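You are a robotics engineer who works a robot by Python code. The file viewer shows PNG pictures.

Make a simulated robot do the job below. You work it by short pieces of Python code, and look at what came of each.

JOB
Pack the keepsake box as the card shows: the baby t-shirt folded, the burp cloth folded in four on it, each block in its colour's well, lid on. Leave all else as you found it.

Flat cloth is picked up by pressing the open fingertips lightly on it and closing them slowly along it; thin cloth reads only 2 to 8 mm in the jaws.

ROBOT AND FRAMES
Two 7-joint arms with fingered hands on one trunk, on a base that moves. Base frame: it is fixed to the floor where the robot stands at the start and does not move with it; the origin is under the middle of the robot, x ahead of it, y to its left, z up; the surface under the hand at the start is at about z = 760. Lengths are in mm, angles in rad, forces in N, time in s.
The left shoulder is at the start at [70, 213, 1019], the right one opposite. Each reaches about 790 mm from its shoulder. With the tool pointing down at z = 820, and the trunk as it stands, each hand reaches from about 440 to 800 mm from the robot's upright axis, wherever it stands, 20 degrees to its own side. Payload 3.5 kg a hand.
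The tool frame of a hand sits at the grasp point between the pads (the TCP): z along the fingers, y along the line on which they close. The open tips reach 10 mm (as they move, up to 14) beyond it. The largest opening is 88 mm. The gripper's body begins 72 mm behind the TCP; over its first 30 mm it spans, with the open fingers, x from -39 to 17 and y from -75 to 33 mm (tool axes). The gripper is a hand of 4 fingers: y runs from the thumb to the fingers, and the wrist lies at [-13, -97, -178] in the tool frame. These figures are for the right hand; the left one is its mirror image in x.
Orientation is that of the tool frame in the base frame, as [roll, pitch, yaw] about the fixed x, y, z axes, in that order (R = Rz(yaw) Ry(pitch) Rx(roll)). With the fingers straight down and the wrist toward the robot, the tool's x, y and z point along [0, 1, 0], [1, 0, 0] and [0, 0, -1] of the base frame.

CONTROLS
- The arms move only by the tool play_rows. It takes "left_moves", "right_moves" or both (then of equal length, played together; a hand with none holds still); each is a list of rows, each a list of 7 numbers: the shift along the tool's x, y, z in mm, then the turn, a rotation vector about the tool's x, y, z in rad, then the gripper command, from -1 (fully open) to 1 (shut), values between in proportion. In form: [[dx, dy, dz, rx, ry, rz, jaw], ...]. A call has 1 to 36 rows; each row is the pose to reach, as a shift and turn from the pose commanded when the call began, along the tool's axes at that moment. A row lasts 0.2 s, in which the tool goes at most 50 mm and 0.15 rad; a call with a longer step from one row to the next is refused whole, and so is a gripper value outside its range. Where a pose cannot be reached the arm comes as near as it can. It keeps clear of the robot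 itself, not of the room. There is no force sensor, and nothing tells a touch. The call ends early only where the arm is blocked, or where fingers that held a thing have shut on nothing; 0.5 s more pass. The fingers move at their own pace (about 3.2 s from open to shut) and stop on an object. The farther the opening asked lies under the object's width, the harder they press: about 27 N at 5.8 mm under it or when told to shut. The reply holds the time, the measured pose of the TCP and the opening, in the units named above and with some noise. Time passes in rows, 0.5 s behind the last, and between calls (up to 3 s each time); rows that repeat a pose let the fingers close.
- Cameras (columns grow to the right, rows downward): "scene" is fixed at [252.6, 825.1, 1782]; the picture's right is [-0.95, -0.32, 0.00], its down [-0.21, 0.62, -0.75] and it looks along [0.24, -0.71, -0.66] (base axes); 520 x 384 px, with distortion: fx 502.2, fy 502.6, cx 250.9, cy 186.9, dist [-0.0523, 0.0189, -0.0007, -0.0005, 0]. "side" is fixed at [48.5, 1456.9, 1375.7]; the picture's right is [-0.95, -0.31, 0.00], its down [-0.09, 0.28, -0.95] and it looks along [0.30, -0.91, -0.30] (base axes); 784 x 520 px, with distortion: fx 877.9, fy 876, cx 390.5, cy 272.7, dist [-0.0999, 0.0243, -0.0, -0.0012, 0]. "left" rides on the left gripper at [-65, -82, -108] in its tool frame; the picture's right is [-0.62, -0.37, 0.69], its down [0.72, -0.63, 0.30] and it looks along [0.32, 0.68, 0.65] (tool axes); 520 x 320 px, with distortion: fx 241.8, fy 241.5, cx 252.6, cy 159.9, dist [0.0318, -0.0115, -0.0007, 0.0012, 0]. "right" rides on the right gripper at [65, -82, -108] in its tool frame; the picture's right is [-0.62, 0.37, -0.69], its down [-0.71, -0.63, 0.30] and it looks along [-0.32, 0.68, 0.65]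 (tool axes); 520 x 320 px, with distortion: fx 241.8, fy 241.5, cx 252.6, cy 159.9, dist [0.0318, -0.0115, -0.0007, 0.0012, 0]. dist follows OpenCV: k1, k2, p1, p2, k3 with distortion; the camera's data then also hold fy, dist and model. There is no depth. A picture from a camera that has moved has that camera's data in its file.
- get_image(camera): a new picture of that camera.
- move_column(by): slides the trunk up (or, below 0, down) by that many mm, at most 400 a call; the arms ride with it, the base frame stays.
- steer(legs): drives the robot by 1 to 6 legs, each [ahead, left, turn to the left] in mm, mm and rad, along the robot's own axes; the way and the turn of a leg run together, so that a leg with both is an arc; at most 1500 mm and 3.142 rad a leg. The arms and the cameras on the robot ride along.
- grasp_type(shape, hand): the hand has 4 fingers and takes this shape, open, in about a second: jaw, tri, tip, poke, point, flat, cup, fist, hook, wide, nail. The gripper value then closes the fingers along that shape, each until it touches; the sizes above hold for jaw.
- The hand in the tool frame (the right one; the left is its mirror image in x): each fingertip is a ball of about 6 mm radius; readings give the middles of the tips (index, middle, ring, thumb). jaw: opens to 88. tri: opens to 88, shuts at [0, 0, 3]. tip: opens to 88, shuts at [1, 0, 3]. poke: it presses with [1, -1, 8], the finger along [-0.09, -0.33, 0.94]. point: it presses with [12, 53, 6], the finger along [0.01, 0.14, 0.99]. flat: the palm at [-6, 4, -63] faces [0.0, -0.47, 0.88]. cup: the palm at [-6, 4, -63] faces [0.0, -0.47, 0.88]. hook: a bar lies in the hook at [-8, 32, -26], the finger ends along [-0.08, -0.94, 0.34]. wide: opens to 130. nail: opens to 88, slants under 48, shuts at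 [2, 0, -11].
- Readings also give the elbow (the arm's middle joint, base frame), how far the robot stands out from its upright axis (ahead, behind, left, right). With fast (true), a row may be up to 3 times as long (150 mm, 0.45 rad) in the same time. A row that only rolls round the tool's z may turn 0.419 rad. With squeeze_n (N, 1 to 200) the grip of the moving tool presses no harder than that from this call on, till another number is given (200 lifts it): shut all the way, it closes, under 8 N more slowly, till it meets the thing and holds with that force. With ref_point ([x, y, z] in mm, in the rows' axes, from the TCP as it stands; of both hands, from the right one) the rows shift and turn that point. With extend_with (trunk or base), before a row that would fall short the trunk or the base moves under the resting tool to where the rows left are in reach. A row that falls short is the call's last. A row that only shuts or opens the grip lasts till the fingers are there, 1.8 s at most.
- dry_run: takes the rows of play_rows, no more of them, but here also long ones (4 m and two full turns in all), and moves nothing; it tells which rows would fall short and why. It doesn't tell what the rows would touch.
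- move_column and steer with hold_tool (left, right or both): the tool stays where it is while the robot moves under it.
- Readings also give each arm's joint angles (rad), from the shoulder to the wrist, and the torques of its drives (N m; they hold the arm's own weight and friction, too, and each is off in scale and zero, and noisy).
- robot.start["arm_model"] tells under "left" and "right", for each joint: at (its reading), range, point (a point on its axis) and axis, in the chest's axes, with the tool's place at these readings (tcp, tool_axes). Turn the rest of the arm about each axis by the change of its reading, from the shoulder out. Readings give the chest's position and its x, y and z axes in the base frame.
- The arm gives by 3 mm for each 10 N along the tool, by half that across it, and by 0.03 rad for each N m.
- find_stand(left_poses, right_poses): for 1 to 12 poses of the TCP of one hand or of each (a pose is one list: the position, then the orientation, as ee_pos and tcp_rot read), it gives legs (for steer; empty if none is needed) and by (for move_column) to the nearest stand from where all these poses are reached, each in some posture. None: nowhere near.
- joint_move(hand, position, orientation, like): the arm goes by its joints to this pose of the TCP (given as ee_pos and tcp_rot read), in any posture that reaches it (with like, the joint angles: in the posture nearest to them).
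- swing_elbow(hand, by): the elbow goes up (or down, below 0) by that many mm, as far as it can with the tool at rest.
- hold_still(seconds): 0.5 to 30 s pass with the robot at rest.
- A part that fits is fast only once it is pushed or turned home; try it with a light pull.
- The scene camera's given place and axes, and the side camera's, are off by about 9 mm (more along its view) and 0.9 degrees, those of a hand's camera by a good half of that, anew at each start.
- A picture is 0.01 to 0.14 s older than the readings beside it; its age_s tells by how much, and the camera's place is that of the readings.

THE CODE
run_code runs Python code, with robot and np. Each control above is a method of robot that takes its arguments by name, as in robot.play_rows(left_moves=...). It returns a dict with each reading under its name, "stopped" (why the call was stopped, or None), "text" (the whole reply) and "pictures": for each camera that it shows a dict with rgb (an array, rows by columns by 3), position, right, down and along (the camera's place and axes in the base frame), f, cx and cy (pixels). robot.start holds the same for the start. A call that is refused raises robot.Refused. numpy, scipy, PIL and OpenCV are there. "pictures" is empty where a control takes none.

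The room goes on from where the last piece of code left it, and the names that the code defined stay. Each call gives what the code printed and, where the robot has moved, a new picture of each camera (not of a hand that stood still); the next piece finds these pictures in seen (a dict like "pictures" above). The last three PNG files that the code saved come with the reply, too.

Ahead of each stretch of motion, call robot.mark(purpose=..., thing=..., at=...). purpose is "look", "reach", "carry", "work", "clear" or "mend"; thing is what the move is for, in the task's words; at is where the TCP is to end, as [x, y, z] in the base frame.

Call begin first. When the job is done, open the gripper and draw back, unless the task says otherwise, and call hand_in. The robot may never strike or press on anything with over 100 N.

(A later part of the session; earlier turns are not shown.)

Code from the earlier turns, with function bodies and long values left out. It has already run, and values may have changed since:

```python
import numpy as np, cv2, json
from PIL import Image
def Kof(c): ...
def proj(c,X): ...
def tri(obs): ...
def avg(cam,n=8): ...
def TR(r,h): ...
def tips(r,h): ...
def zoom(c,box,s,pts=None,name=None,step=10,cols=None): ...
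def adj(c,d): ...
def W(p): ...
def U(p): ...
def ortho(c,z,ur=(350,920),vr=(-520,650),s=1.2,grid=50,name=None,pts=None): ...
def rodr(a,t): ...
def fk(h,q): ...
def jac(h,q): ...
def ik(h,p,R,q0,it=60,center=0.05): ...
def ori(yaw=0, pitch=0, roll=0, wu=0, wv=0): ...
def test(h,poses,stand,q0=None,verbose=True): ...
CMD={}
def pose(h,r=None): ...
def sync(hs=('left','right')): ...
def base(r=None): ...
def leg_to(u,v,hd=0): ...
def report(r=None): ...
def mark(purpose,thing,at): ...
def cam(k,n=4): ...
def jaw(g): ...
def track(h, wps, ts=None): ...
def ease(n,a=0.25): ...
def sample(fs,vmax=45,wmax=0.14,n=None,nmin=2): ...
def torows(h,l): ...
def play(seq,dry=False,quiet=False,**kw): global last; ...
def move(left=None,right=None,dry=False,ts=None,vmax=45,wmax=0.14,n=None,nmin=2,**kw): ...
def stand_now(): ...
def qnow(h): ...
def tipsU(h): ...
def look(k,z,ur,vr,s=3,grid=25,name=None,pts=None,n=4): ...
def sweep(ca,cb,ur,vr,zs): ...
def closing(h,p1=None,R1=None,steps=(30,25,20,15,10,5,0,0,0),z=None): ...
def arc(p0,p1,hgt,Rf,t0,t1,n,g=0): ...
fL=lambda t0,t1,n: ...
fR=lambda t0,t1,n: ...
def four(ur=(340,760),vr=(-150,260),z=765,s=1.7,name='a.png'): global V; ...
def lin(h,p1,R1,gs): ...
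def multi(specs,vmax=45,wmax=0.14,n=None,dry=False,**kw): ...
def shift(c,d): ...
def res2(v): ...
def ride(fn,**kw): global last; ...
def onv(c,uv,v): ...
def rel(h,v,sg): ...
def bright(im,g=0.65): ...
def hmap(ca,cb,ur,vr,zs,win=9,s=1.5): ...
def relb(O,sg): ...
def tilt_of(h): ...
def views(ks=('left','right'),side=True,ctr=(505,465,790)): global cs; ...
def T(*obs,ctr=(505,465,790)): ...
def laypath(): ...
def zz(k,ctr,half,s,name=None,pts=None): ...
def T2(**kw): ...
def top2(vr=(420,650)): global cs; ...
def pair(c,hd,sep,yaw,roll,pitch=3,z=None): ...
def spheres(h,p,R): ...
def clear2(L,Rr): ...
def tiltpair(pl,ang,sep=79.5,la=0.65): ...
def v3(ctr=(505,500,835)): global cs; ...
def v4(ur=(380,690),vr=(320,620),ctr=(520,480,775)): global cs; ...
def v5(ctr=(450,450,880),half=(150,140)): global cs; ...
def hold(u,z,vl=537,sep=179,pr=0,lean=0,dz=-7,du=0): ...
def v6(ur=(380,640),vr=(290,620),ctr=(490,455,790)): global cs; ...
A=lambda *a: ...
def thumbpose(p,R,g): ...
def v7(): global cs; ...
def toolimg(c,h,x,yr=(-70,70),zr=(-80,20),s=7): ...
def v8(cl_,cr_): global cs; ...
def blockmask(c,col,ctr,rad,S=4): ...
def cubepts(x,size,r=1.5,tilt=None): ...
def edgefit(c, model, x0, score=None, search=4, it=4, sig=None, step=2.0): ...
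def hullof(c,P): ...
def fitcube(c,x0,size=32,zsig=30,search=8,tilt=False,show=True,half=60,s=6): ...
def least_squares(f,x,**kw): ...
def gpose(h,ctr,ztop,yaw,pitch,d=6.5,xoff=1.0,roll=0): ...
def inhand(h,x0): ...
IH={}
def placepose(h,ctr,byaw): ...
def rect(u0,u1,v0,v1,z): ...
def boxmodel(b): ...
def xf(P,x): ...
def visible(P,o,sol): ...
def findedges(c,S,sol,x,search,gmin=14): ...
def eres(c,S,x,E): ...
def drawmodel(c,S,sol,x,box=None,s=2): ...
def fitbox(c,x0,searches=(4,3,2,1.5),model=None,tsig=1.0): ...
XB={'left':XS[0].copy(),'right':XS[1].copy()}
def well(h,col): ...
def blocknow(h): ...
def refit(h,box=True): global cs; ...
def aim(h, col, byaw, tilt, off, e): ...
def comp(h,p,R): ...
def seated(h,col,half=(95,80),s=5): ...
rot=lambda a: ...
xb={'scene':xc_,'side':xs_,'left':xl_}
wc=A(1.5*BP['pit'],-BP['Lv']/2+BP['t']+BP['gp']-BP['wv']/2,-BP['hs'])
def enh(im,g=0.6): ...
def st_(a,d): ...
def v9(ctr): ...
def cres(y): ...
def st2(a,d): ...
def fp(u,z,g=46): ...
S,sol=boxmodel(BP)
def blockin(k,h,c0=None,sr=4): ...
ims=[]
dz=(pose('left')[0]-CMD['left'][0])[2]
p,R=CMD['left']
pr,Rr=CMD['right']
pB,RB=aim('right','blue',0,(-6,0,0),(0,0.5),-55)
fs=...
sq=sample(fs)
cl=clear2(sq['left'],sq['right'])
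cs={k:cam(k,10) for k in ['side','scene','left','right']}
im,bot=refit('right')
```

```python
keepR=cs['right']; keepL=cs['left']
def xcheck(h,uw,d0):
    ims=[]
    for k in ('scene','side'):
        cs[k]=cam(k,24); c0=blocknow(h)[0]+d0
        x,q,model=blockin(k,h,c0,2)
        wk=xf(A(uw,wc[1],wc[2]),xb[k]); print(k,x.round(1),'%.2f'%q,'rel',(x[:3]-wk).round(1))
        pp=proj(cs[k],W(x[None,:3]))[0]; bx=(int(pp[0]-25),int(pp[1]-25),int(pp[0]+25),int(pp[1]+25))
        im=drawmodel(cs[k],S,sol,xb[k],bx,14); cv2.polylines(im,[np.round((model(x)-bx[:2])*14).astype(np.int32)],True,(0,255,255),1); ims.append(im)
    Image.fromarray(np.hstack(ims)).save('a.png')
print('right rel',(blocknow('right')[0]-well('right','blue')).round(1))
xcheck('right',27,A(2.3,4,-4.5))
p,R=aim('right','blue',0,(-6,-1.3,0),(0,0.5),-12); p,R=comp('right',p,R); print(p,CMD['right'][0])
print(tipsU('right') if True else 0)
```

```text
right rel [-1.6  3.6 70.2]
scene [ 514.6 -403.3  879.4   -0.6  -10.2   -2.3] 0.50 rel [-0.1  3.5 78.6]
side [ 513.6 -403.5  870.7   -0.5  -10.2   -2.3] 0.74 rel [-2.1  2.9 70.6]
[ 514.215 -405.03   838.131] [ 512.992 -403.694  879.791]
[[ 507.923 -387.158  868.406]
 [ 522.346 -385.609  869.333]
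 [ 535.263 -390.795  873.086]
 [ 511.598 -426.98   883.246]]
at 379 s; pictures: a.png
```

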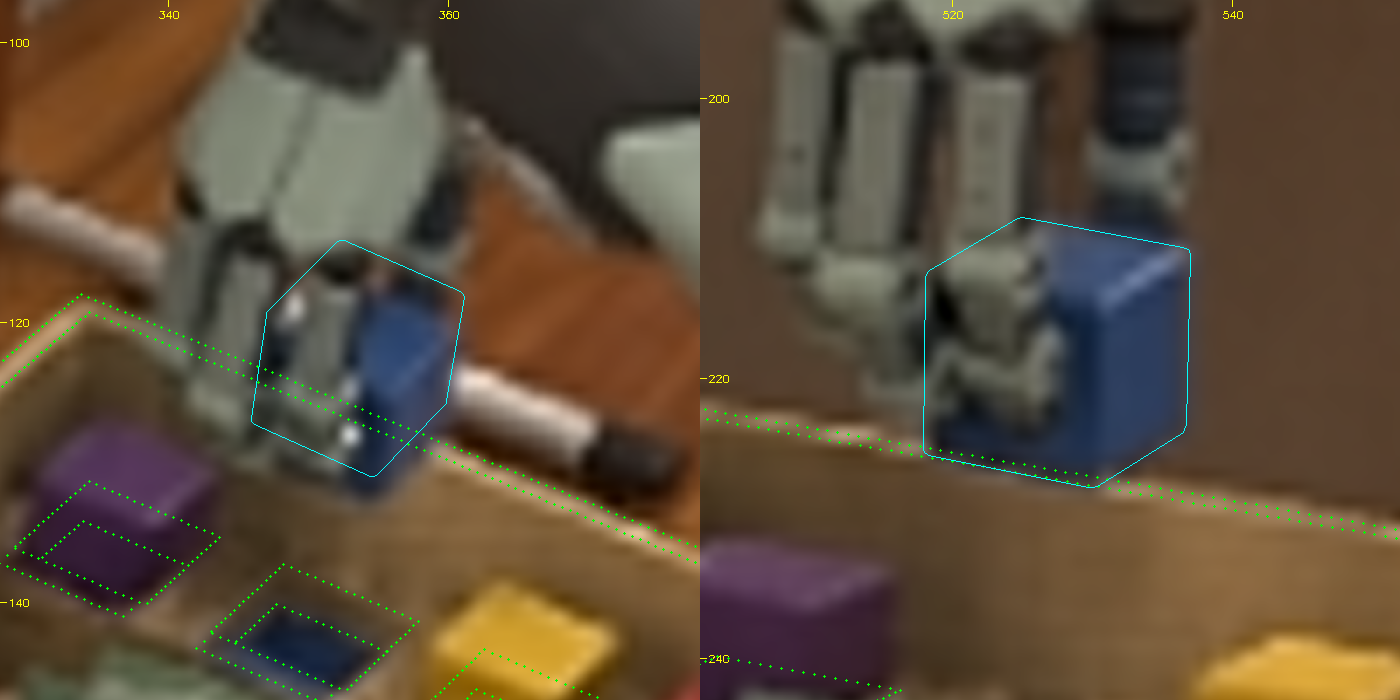

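```python
p,R=aim('right','blue',0,(-6,-1.3,0),(0.2,0.5),-10); p,R=comp('right',p,R)
mark('carry','blue block',p-A(0,0,12))
move(right=[(p+A(0,0.8,16),R),(p,R)],vmax=18)
IHb=IH['right']
im,bot=refit('right'); Image.fromarray(im).save('b.png'); print('rel',(bot-well('right','blue')).round(1),'ctr rel',(blocknow('right')[0]-well('right','blue')).round(1))
xcheck('right',27,A(2.3,4,-5)); print(tipsU('right'))
```

```text
rows 3
t 380.4 stopped None base [  28.667 -400.896    0.005] chest z 1019.4
left [ 729.5 -314.2  868.7] meas-cmd [-0.5 -2.2  0.7] rot 0.003 gap 54.3 
   q [ 1.99  0.    0.8   0.85  0.82 -0.28 -0.52] tau [16.97, 0.04, 2.7, -4.16, -0.63, 0.31, -0.02] 
   tips [[-4.9, 34.4, 3.8], [9.2, 33.9, 2.6], [23.2, 33.7, -0.2], [-0.2, -34.1, 2.5]]
right [ 513.8 -408.5  834.2] meas-cmd [-0.6 -3.5 -1.9] rot 0.009 gap 30.8 
   q [ 2.18  0.13  0.88  1.55  0.59 -0.62 -1.5 ] tau [15.24, 1.08, 4.8, -3.44, -0.48, -0.03, 0.04] 
   tips [[4.4, 21.9, 3.9], [-10.0, 23.3, 2.5], [-23.0, 17.4, 0.5], [0.1, -20.5, 2.1]]
in hand [0.7 0.1 2.7] -> [ 1.4 -0.5  1.8] inl 0.78
box [ 486.54 -311.67  844.85   -0.36   -1.31    0.56] 334 inl 0.77
block [ 512.4 -409.5  832.6] yaw -1.3 tilt [-5.5 -2. ] bottom [ 513.  -411.1  816.1]
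rel [ 0.3 -0.5  9.7] ctr rel [-0.2  1.1 26.2]
scene [ 518.  -405.7  828.3   -1.2   -9.6   -3.5] 0.50 rel [ 3.3  1.  27.5]
side [ 515.2 -405.1  825.    -1.1   -9.7   -3.5] 0.53 rel [-0.5  1.3 24.9]
[[ 509.813 -388.942  823.536]
 [ 524.235 -387.4    824.492]
 [ 537.135 -392.568  828.325]
 [ 513.404 -428.646  838.707]]
at 380 s; pictures: scene, right, side, b.png, a.png
```

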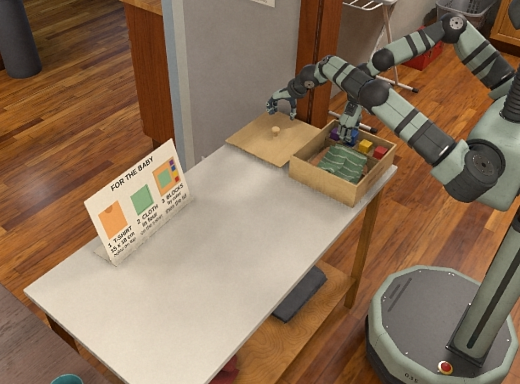

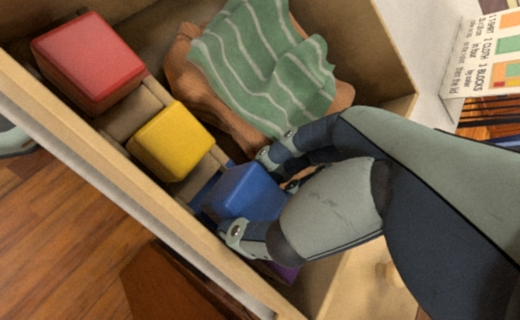

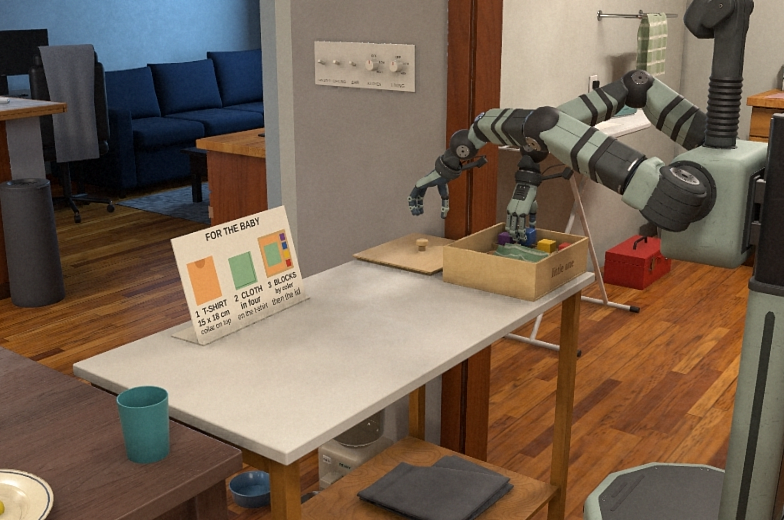

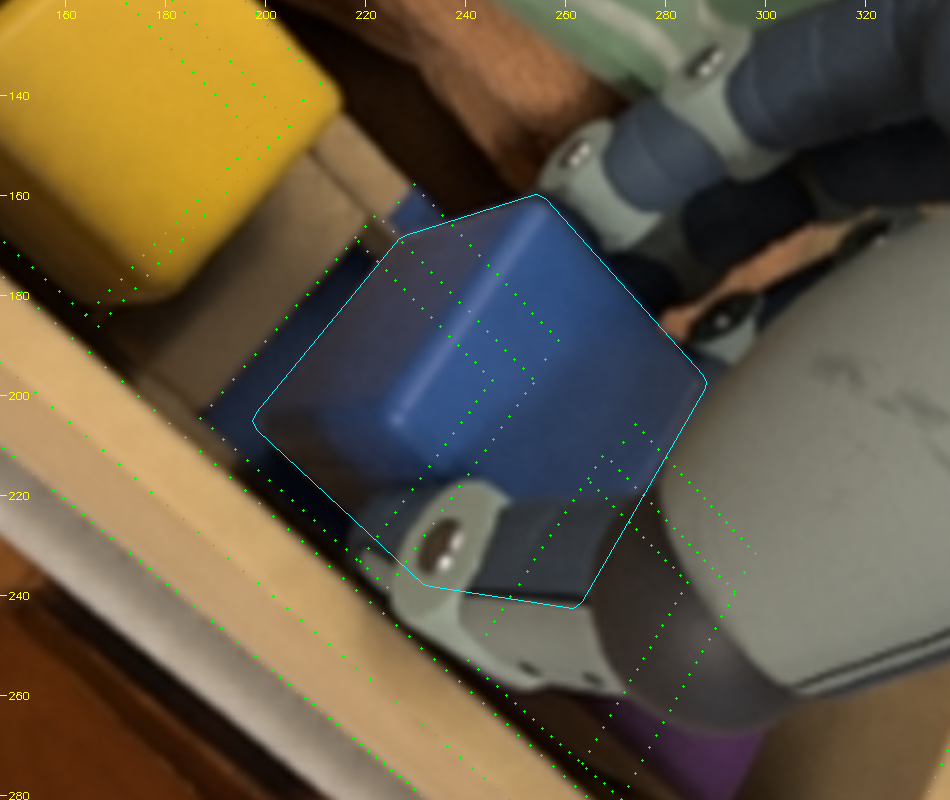

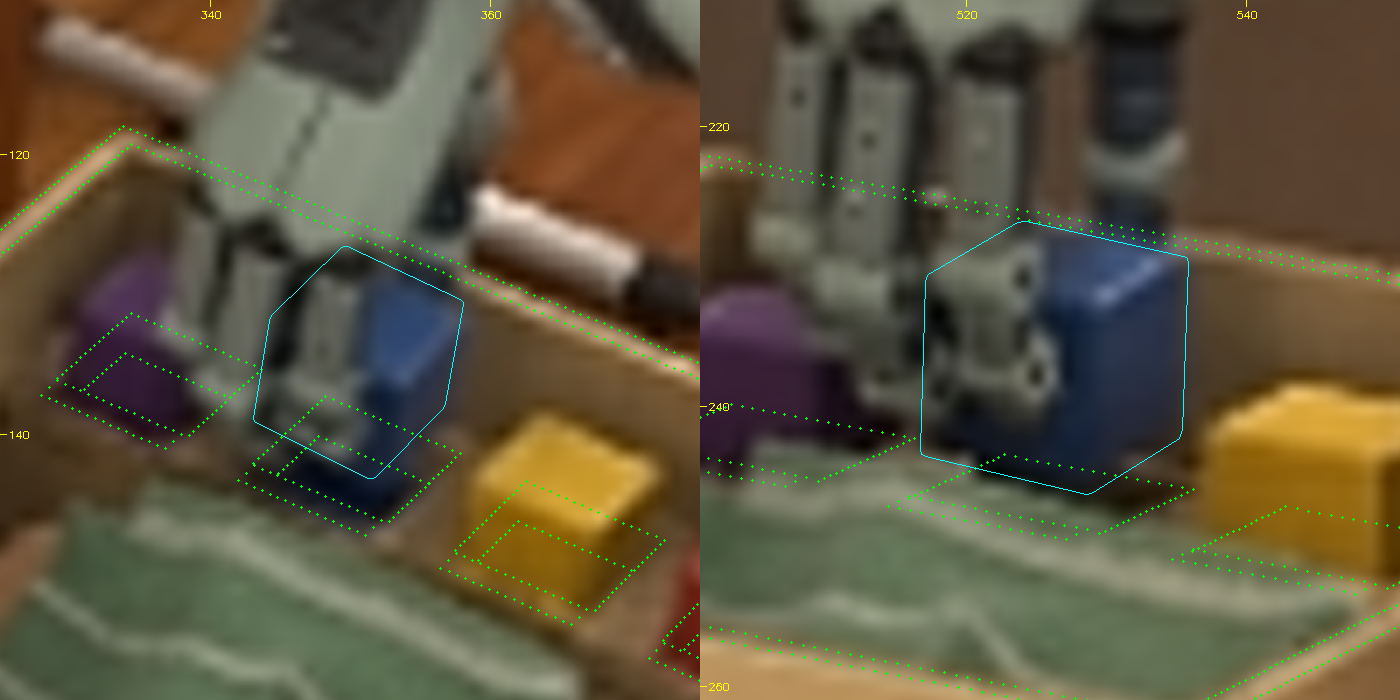

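```python
IH['right']=IHb
p,R=CMD['right']
play({'right':[(p+A(-0.3,0.5,-4),R,26),(p+A(-0.4,0.6,-8),R,26),(p+A(-0.4,0.6,-11.5),R,26)]})
print('rel',(blocknow('right')[0]-blocknow('right')[1][:,2]*16.6-well('right','blue')).round(1))
cs['right']=cam('right',10); Image.fromarray(seated('right','blue')).save('b.png'); v9((515,-404))
```

```text
rows 3
t 381.3 stopped None base [  28.667 -400.896    0.005] chest z 1019.4
left [ 729.6 -314.2  868.5] meas-cmd [-0.4 -2.2  0.5] rot 0.003 gap 54.3 
   q [ 1.99  0.    0.8   0.85  0.82 -0.28 -0.52] tau [17.46, -0.11, 2.99, -3.65, -0.63, 0.32, -0.02] 
   tips [[-4.9, 34.4, 3.8], [9.2, 33.9, 2.6], [23.2, 33.7, -0.2], [-0.2, -34.1, 2.5]]
right [ 512.9 -408.   823.6] meas-cmd [-1.1 -3.6 -1. ] rot 0.009 gap 30.8 
   q [ 2.16  0.13  0.88  1.56  0.58 -0.6  -1.5 ] tau [15.43, 1.19, 5.27, -3.22, -0.62, 0.15, 0.05] 
   tips [[4.4, 21.9, 3.9], [-10.0, 23.3, 2.5], [-23.0, 17.4, 0.5], [-0.9, -19.7, 2.4]]
rel [-0.1  0.1 -1.9]
at 381 s; pictures: scene, right, side, b.png, a.png
```

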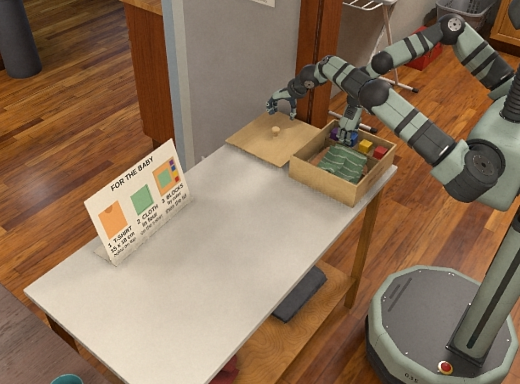

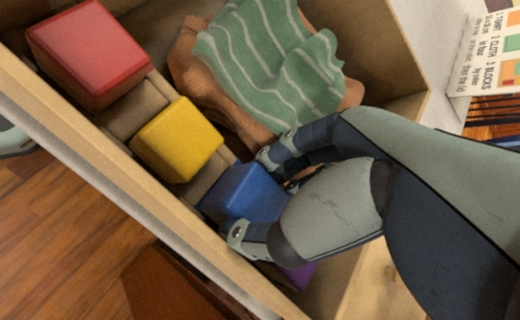

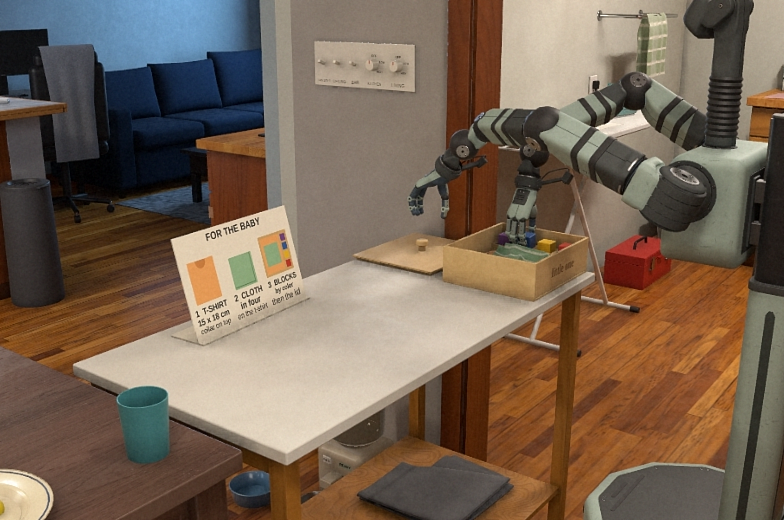

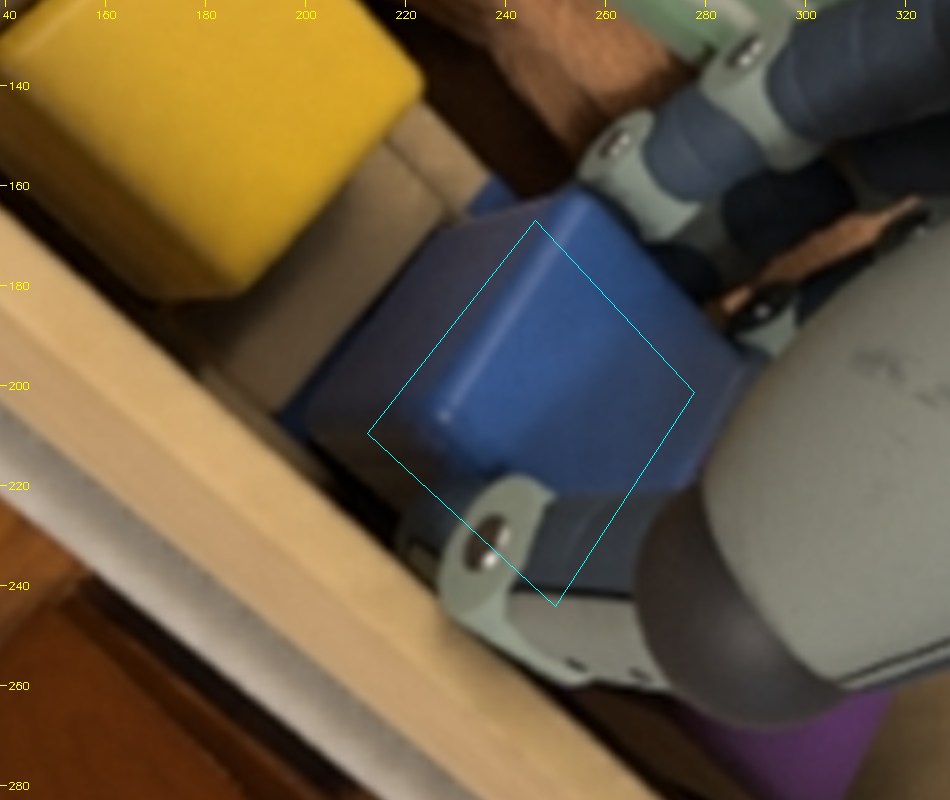

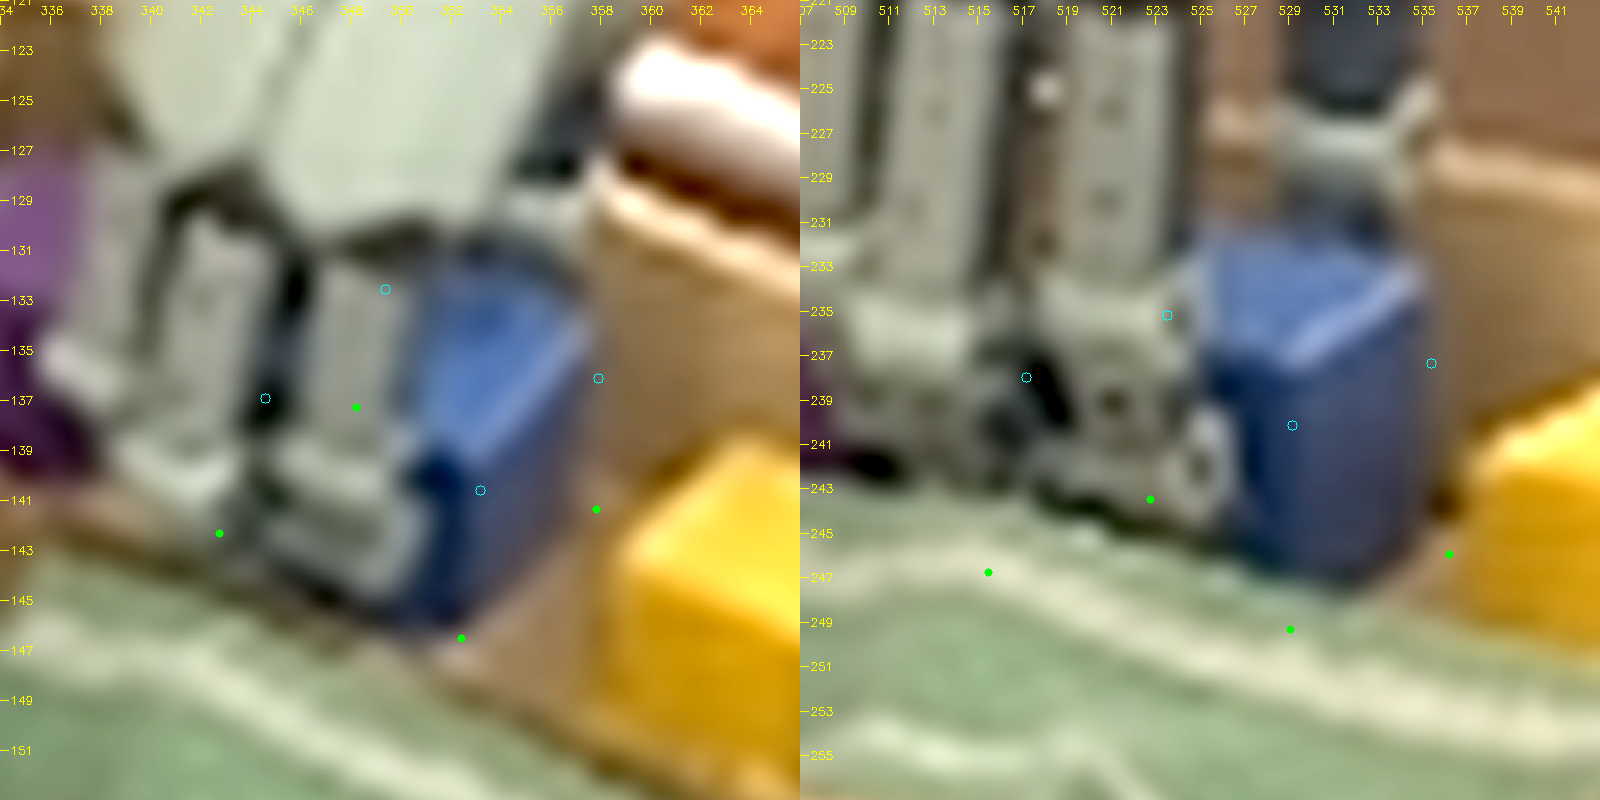

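```python
p,R=CMD['right']
mark('clear','blue block',p+A(0,5,55))
play({'right':[(p+A(0,dv,dz),R,g) for dv,dz,g in ((0.5,.7,33),(2,1.2,37),(3,1.5,39),(3,2,39),(3,7,39),(3.5,20,39),(4,40,39),(4,56,40))]})
cs['right']=cam('right',10); XB['right']=fitbox(cs['right'],XB['right'],(3,2),tsig=0.25)
Image.fromarray(seated('right','blue')).save('b.png'); v9((515,-404))
Image.fromarray(cv2.resize(cs['right']['rgb'],None,fx=2.5,fy=2.5,interpolation=cv2.INTER_CUBIC)).save('c.png')
```

```text
rows 8
t 384.1 stopped None base [  28.667 -400.896    0.005] chest z 1019.4
left [ 729.5 -314.2  868.6] meas-cmd [-0.5 -2.2  0.6] rot 0.004 gap 54.3 
   q [ 1.99  0.    0.8   0.85  0.82 -0.28 -0.52] tau [17.22, 0.26, 3.07, -3.58, -0.57, 0.32, -0.02] 
   tips [[-4.9, 34.4, 3.8], [9.2, 33.9, 2.6], [23.2, 33.7, -0.2], [-0.2, -34.1, 2.5]]
right [ 512.9 -404.5  878.6] meas-cmd [-1.1 -4.1 -2. ] rot 0.009 gap 39.8 
   q [ 2.27  0.12  0.9   1.52  0.61 -0.72 -1.48] tau [15.47, 1.53, 4.51, -4.12, -0.47, -0.07, -0.01] 
   tips [[5.4, 25.9, 4.1], [-10.4, 25.9, 2.6], [-23.6, 26.5, 0.8], [0.2, -25.6, 2.2]]
box [ 486.42 -312.16  844.28   -0.44   -1.4    -0.34] 394 inl 0.79
at 384 s; pictures: scene, right, side, b.png, a.png, c.png
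```

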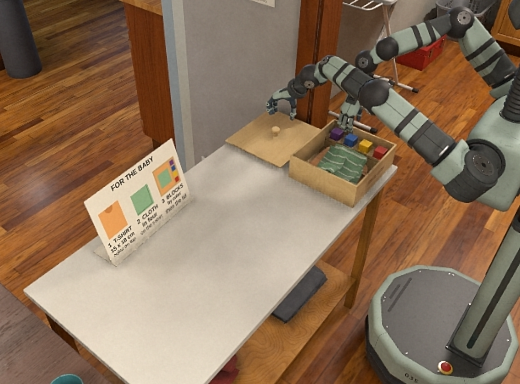

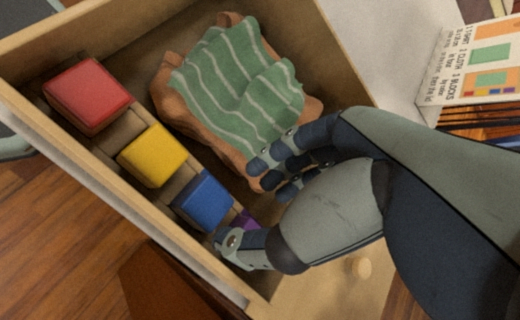

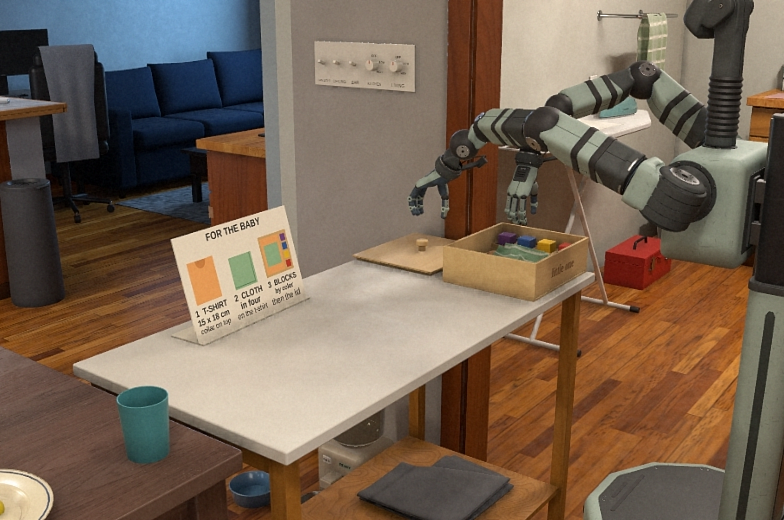

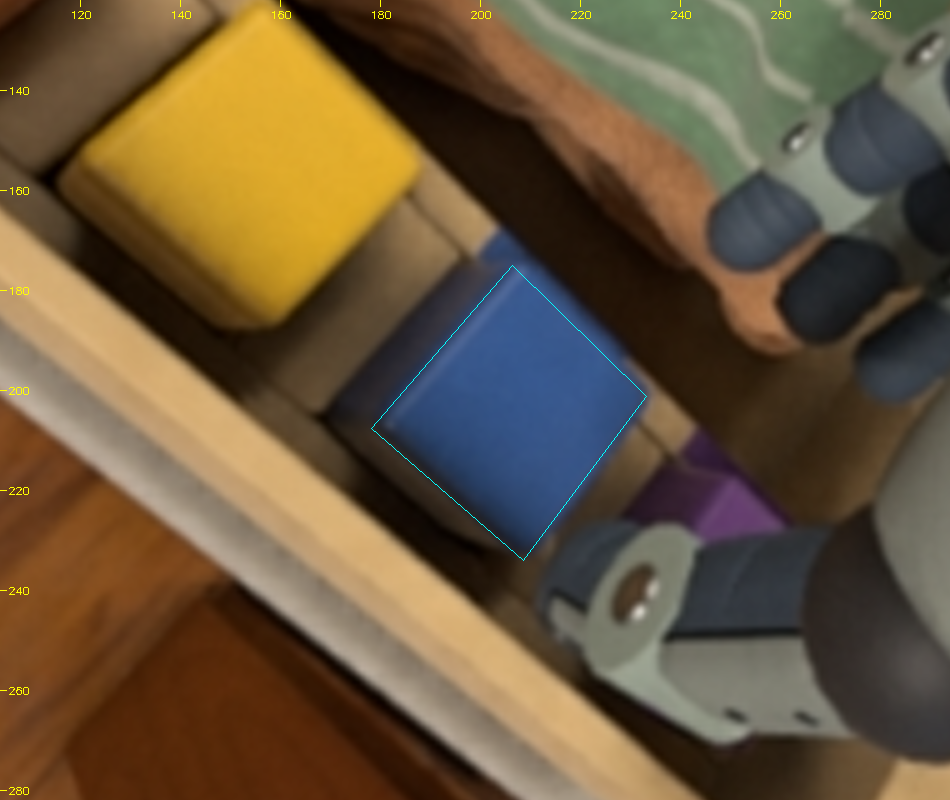

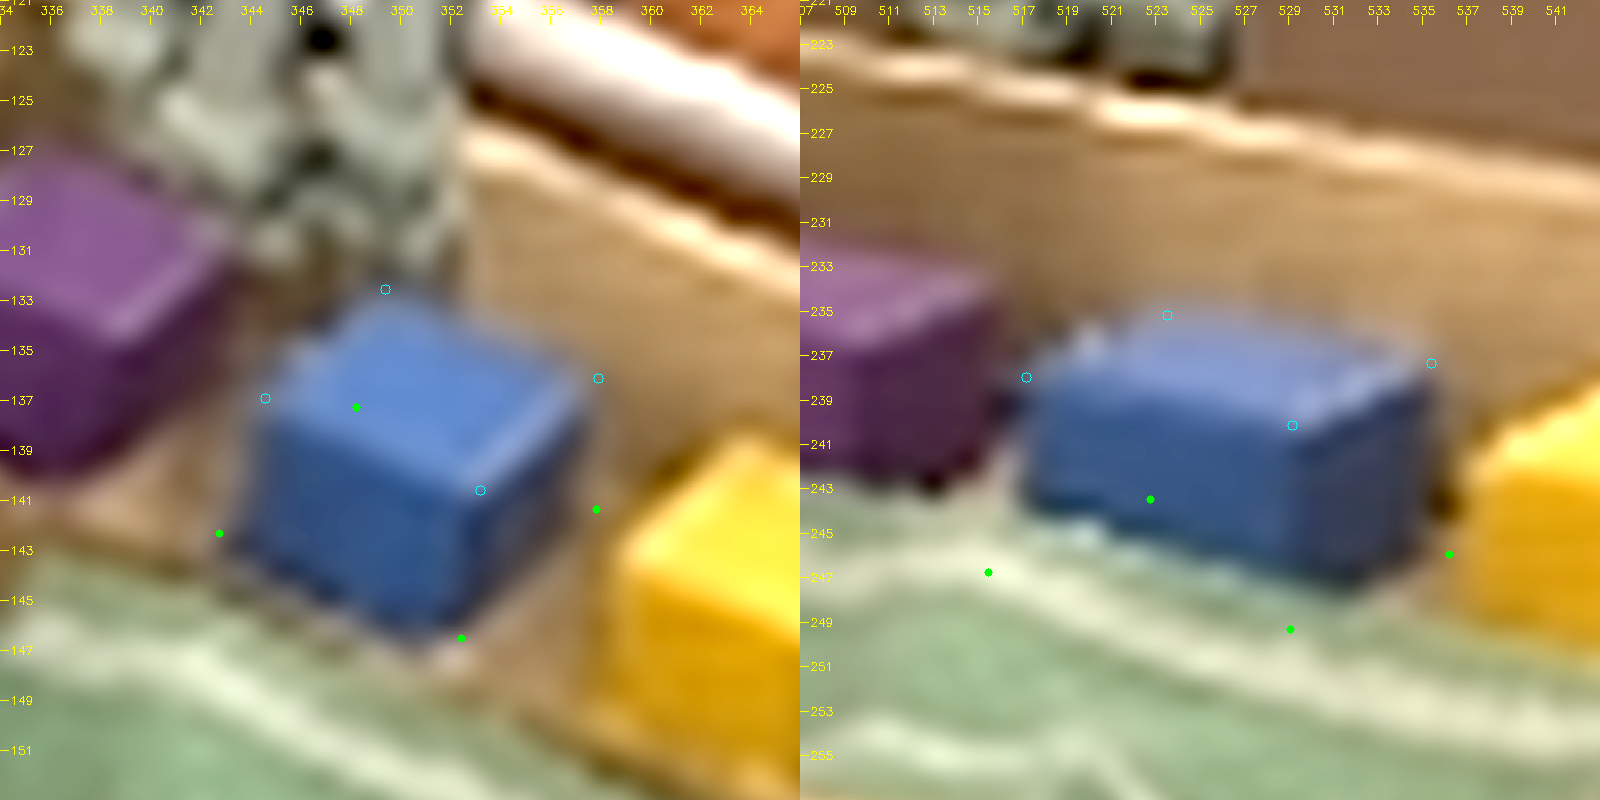

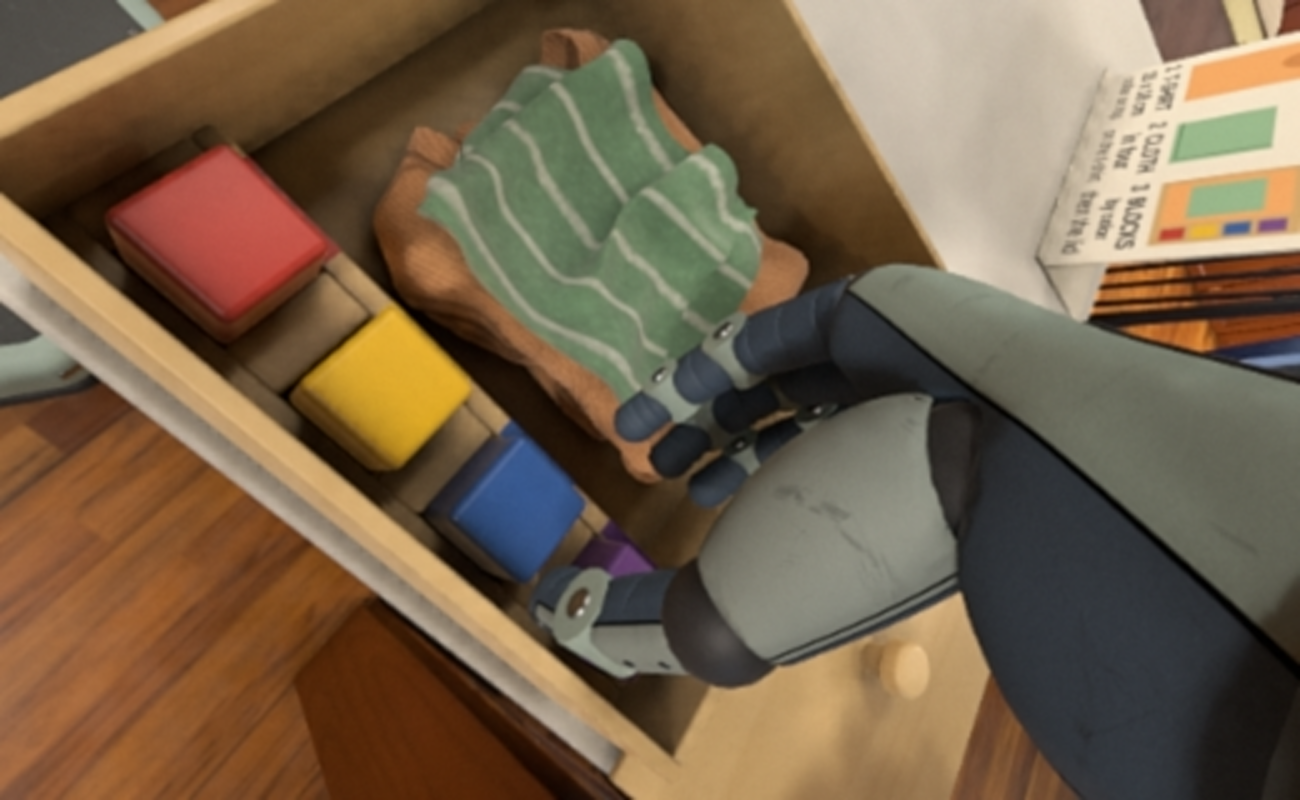

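```python
cs={k:cam(k,24) for k in ['side','scene']}; cs.update({k:cam(k,10) for k in ['left','right']})
zz('scene',(560,-290,810),(90,60),8,'a.png'); zz('side',(600,-300,810),(130,55),6,'b.png')
Image.fromarray(np.hstack([zz('left',(754,-314,785),(28,28),9),zz('right',(754,-314,785),(28,28),9),zz('side',(754,-314,785),(14,14),18)])).save('c.png')
```

```text
at 384 s; pictures: a.png, b.png, c.png
```

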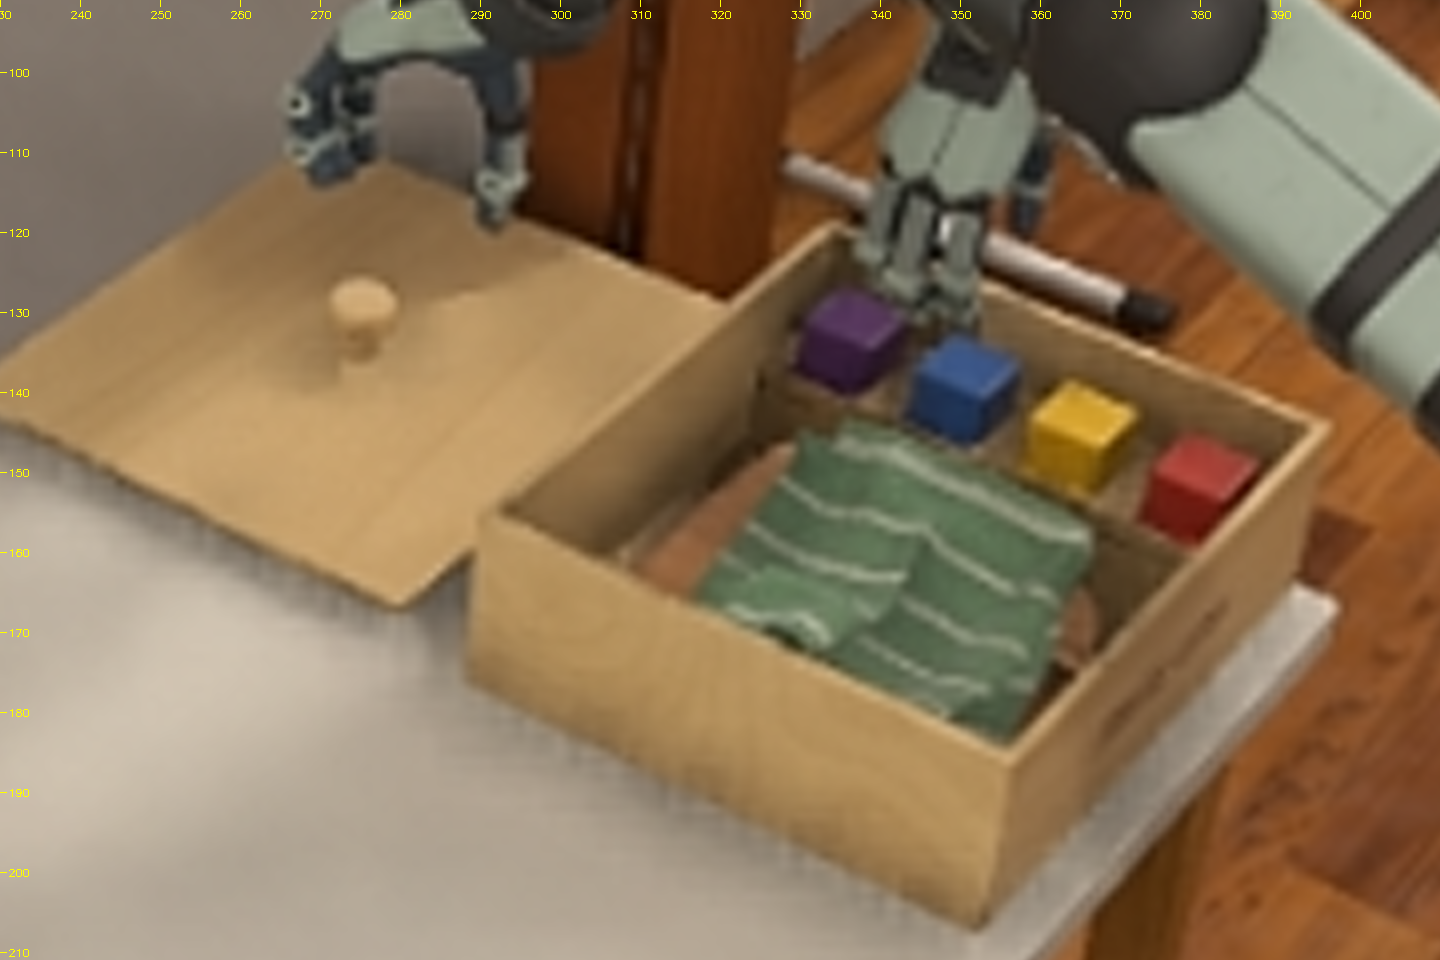

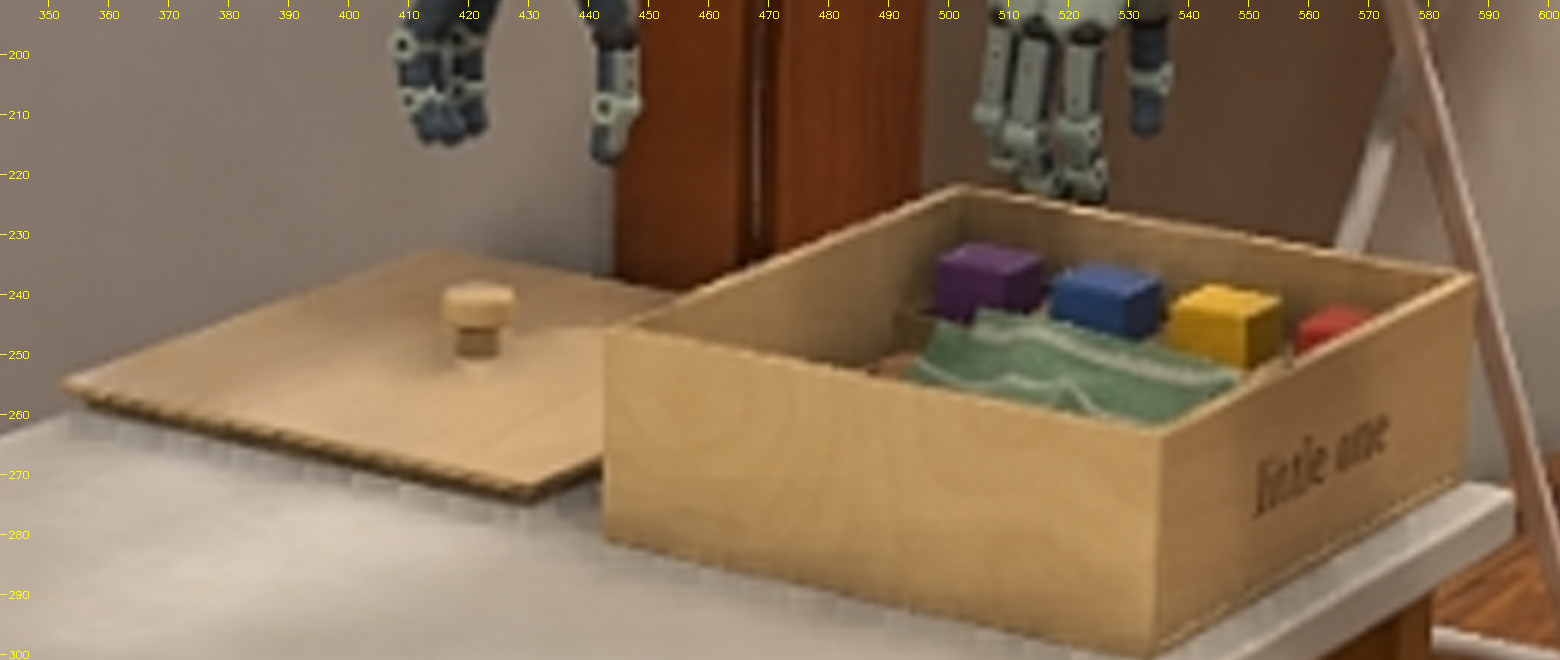

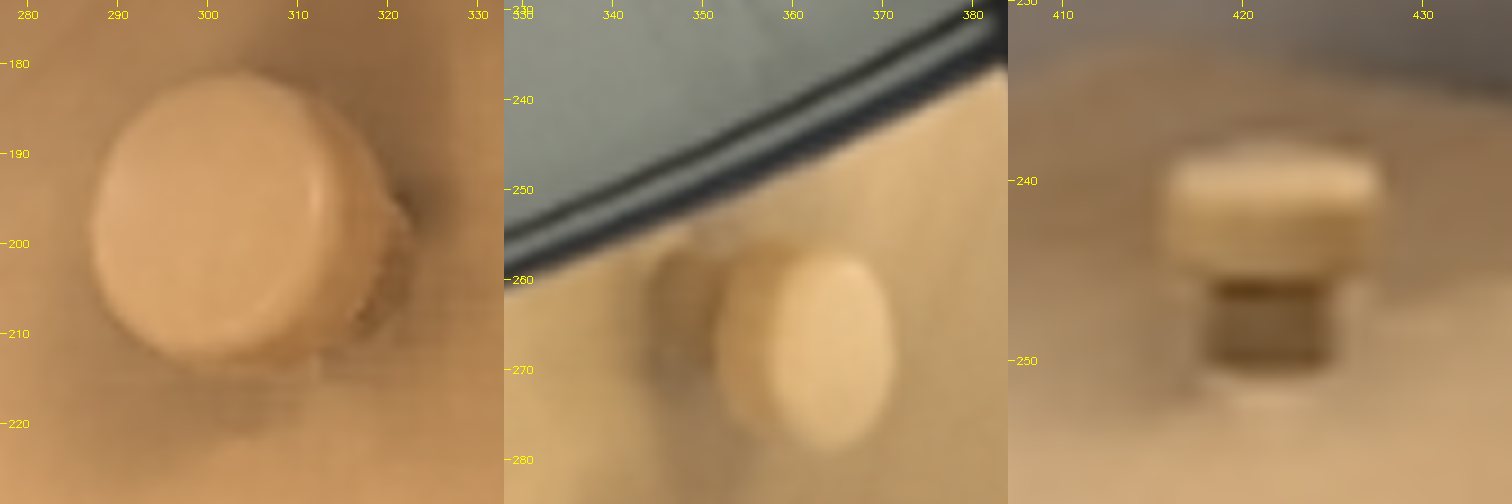

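```python
LP=dict(Lu=231.4,Lv=262.7,t=6.0)
def lidmodel(l=None,bottom=True):
    l=l or LP; a,c,t=l['Lu']/2,l['Lv']/2,l['t']
    S_=rect(-a,a,-c,c,0)+(rect(-a,a,-c,c,-t) if bottom else [])
    return np.array(S_,float),np.array([(-a,a,-c,c,-t,0)],float)
LM=lidmodel(); LT=lidmodel(bottom=False)
XL={}
for k in ('scene','side','left','right'):
    XL[k]=fitbox(cs[k],A(755,-314,769,0,0,0),(6,4,3,2) if k in('left','right') else (2.5,2,1.5),model=LT,tsig=0.15)
def knobpts(x,part='head',r=14.7,h0=18,h1=28.5):
    a=np.linspace(0,2*np.pi,40,endpoint=False); C=np.c_[np.cos(a),np.sin(a),0*a]
    if part=='head': P=np.vstack([C*(r-1.5)+A(0,0,h1),C*r+A(0,0,h1-1.5),C*r+A(0,0,h0+1.5),C*(r-1.5)+A(0,0,h0)])
    else: P=np.vstack([C*9,C*9+A(0,0,h0)])
    return xf(P,x)
def drawlid(k,x,bx,s):
    im=drawmodel(cs[k],*LM,x,bx,s)
    for part in ('head','stem'): cv2.polylines(im,[np.round((hullof(cs[k],knobpts(x,part))-bx[:2])*s).astype(np.int32)],True,(0,255,255),1)
    return im
Image.fromarray(drawlid('left',XL['left'],(190,30,520,320),4)).save('a.png')
Image.fromarray(drawlid('scene',XL['scene'],(215,100,335,175),11)).save('b.png')
Image.fromarray(drawlid('side',XL['side'],(345,222,470,285),11)).save('c.png')
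```

```text
box [ 762.78 -322.94  762.84   -0.04   -0.46    1.58] 215 inl 0.86
box [ 754.97 -311.78  769.3    -0.94   -0.73    0.02] 146 inl 0.83
box [ 755.62 -315.67  767.97    0.06    0.02    0.01] 98 inl 0.83
box [ 740.77 -325.94  781.31   -1.06   -0.01   -0.01] 41 inl 0.66
at 384 s; pictures: a.png, b.png, c.png
```

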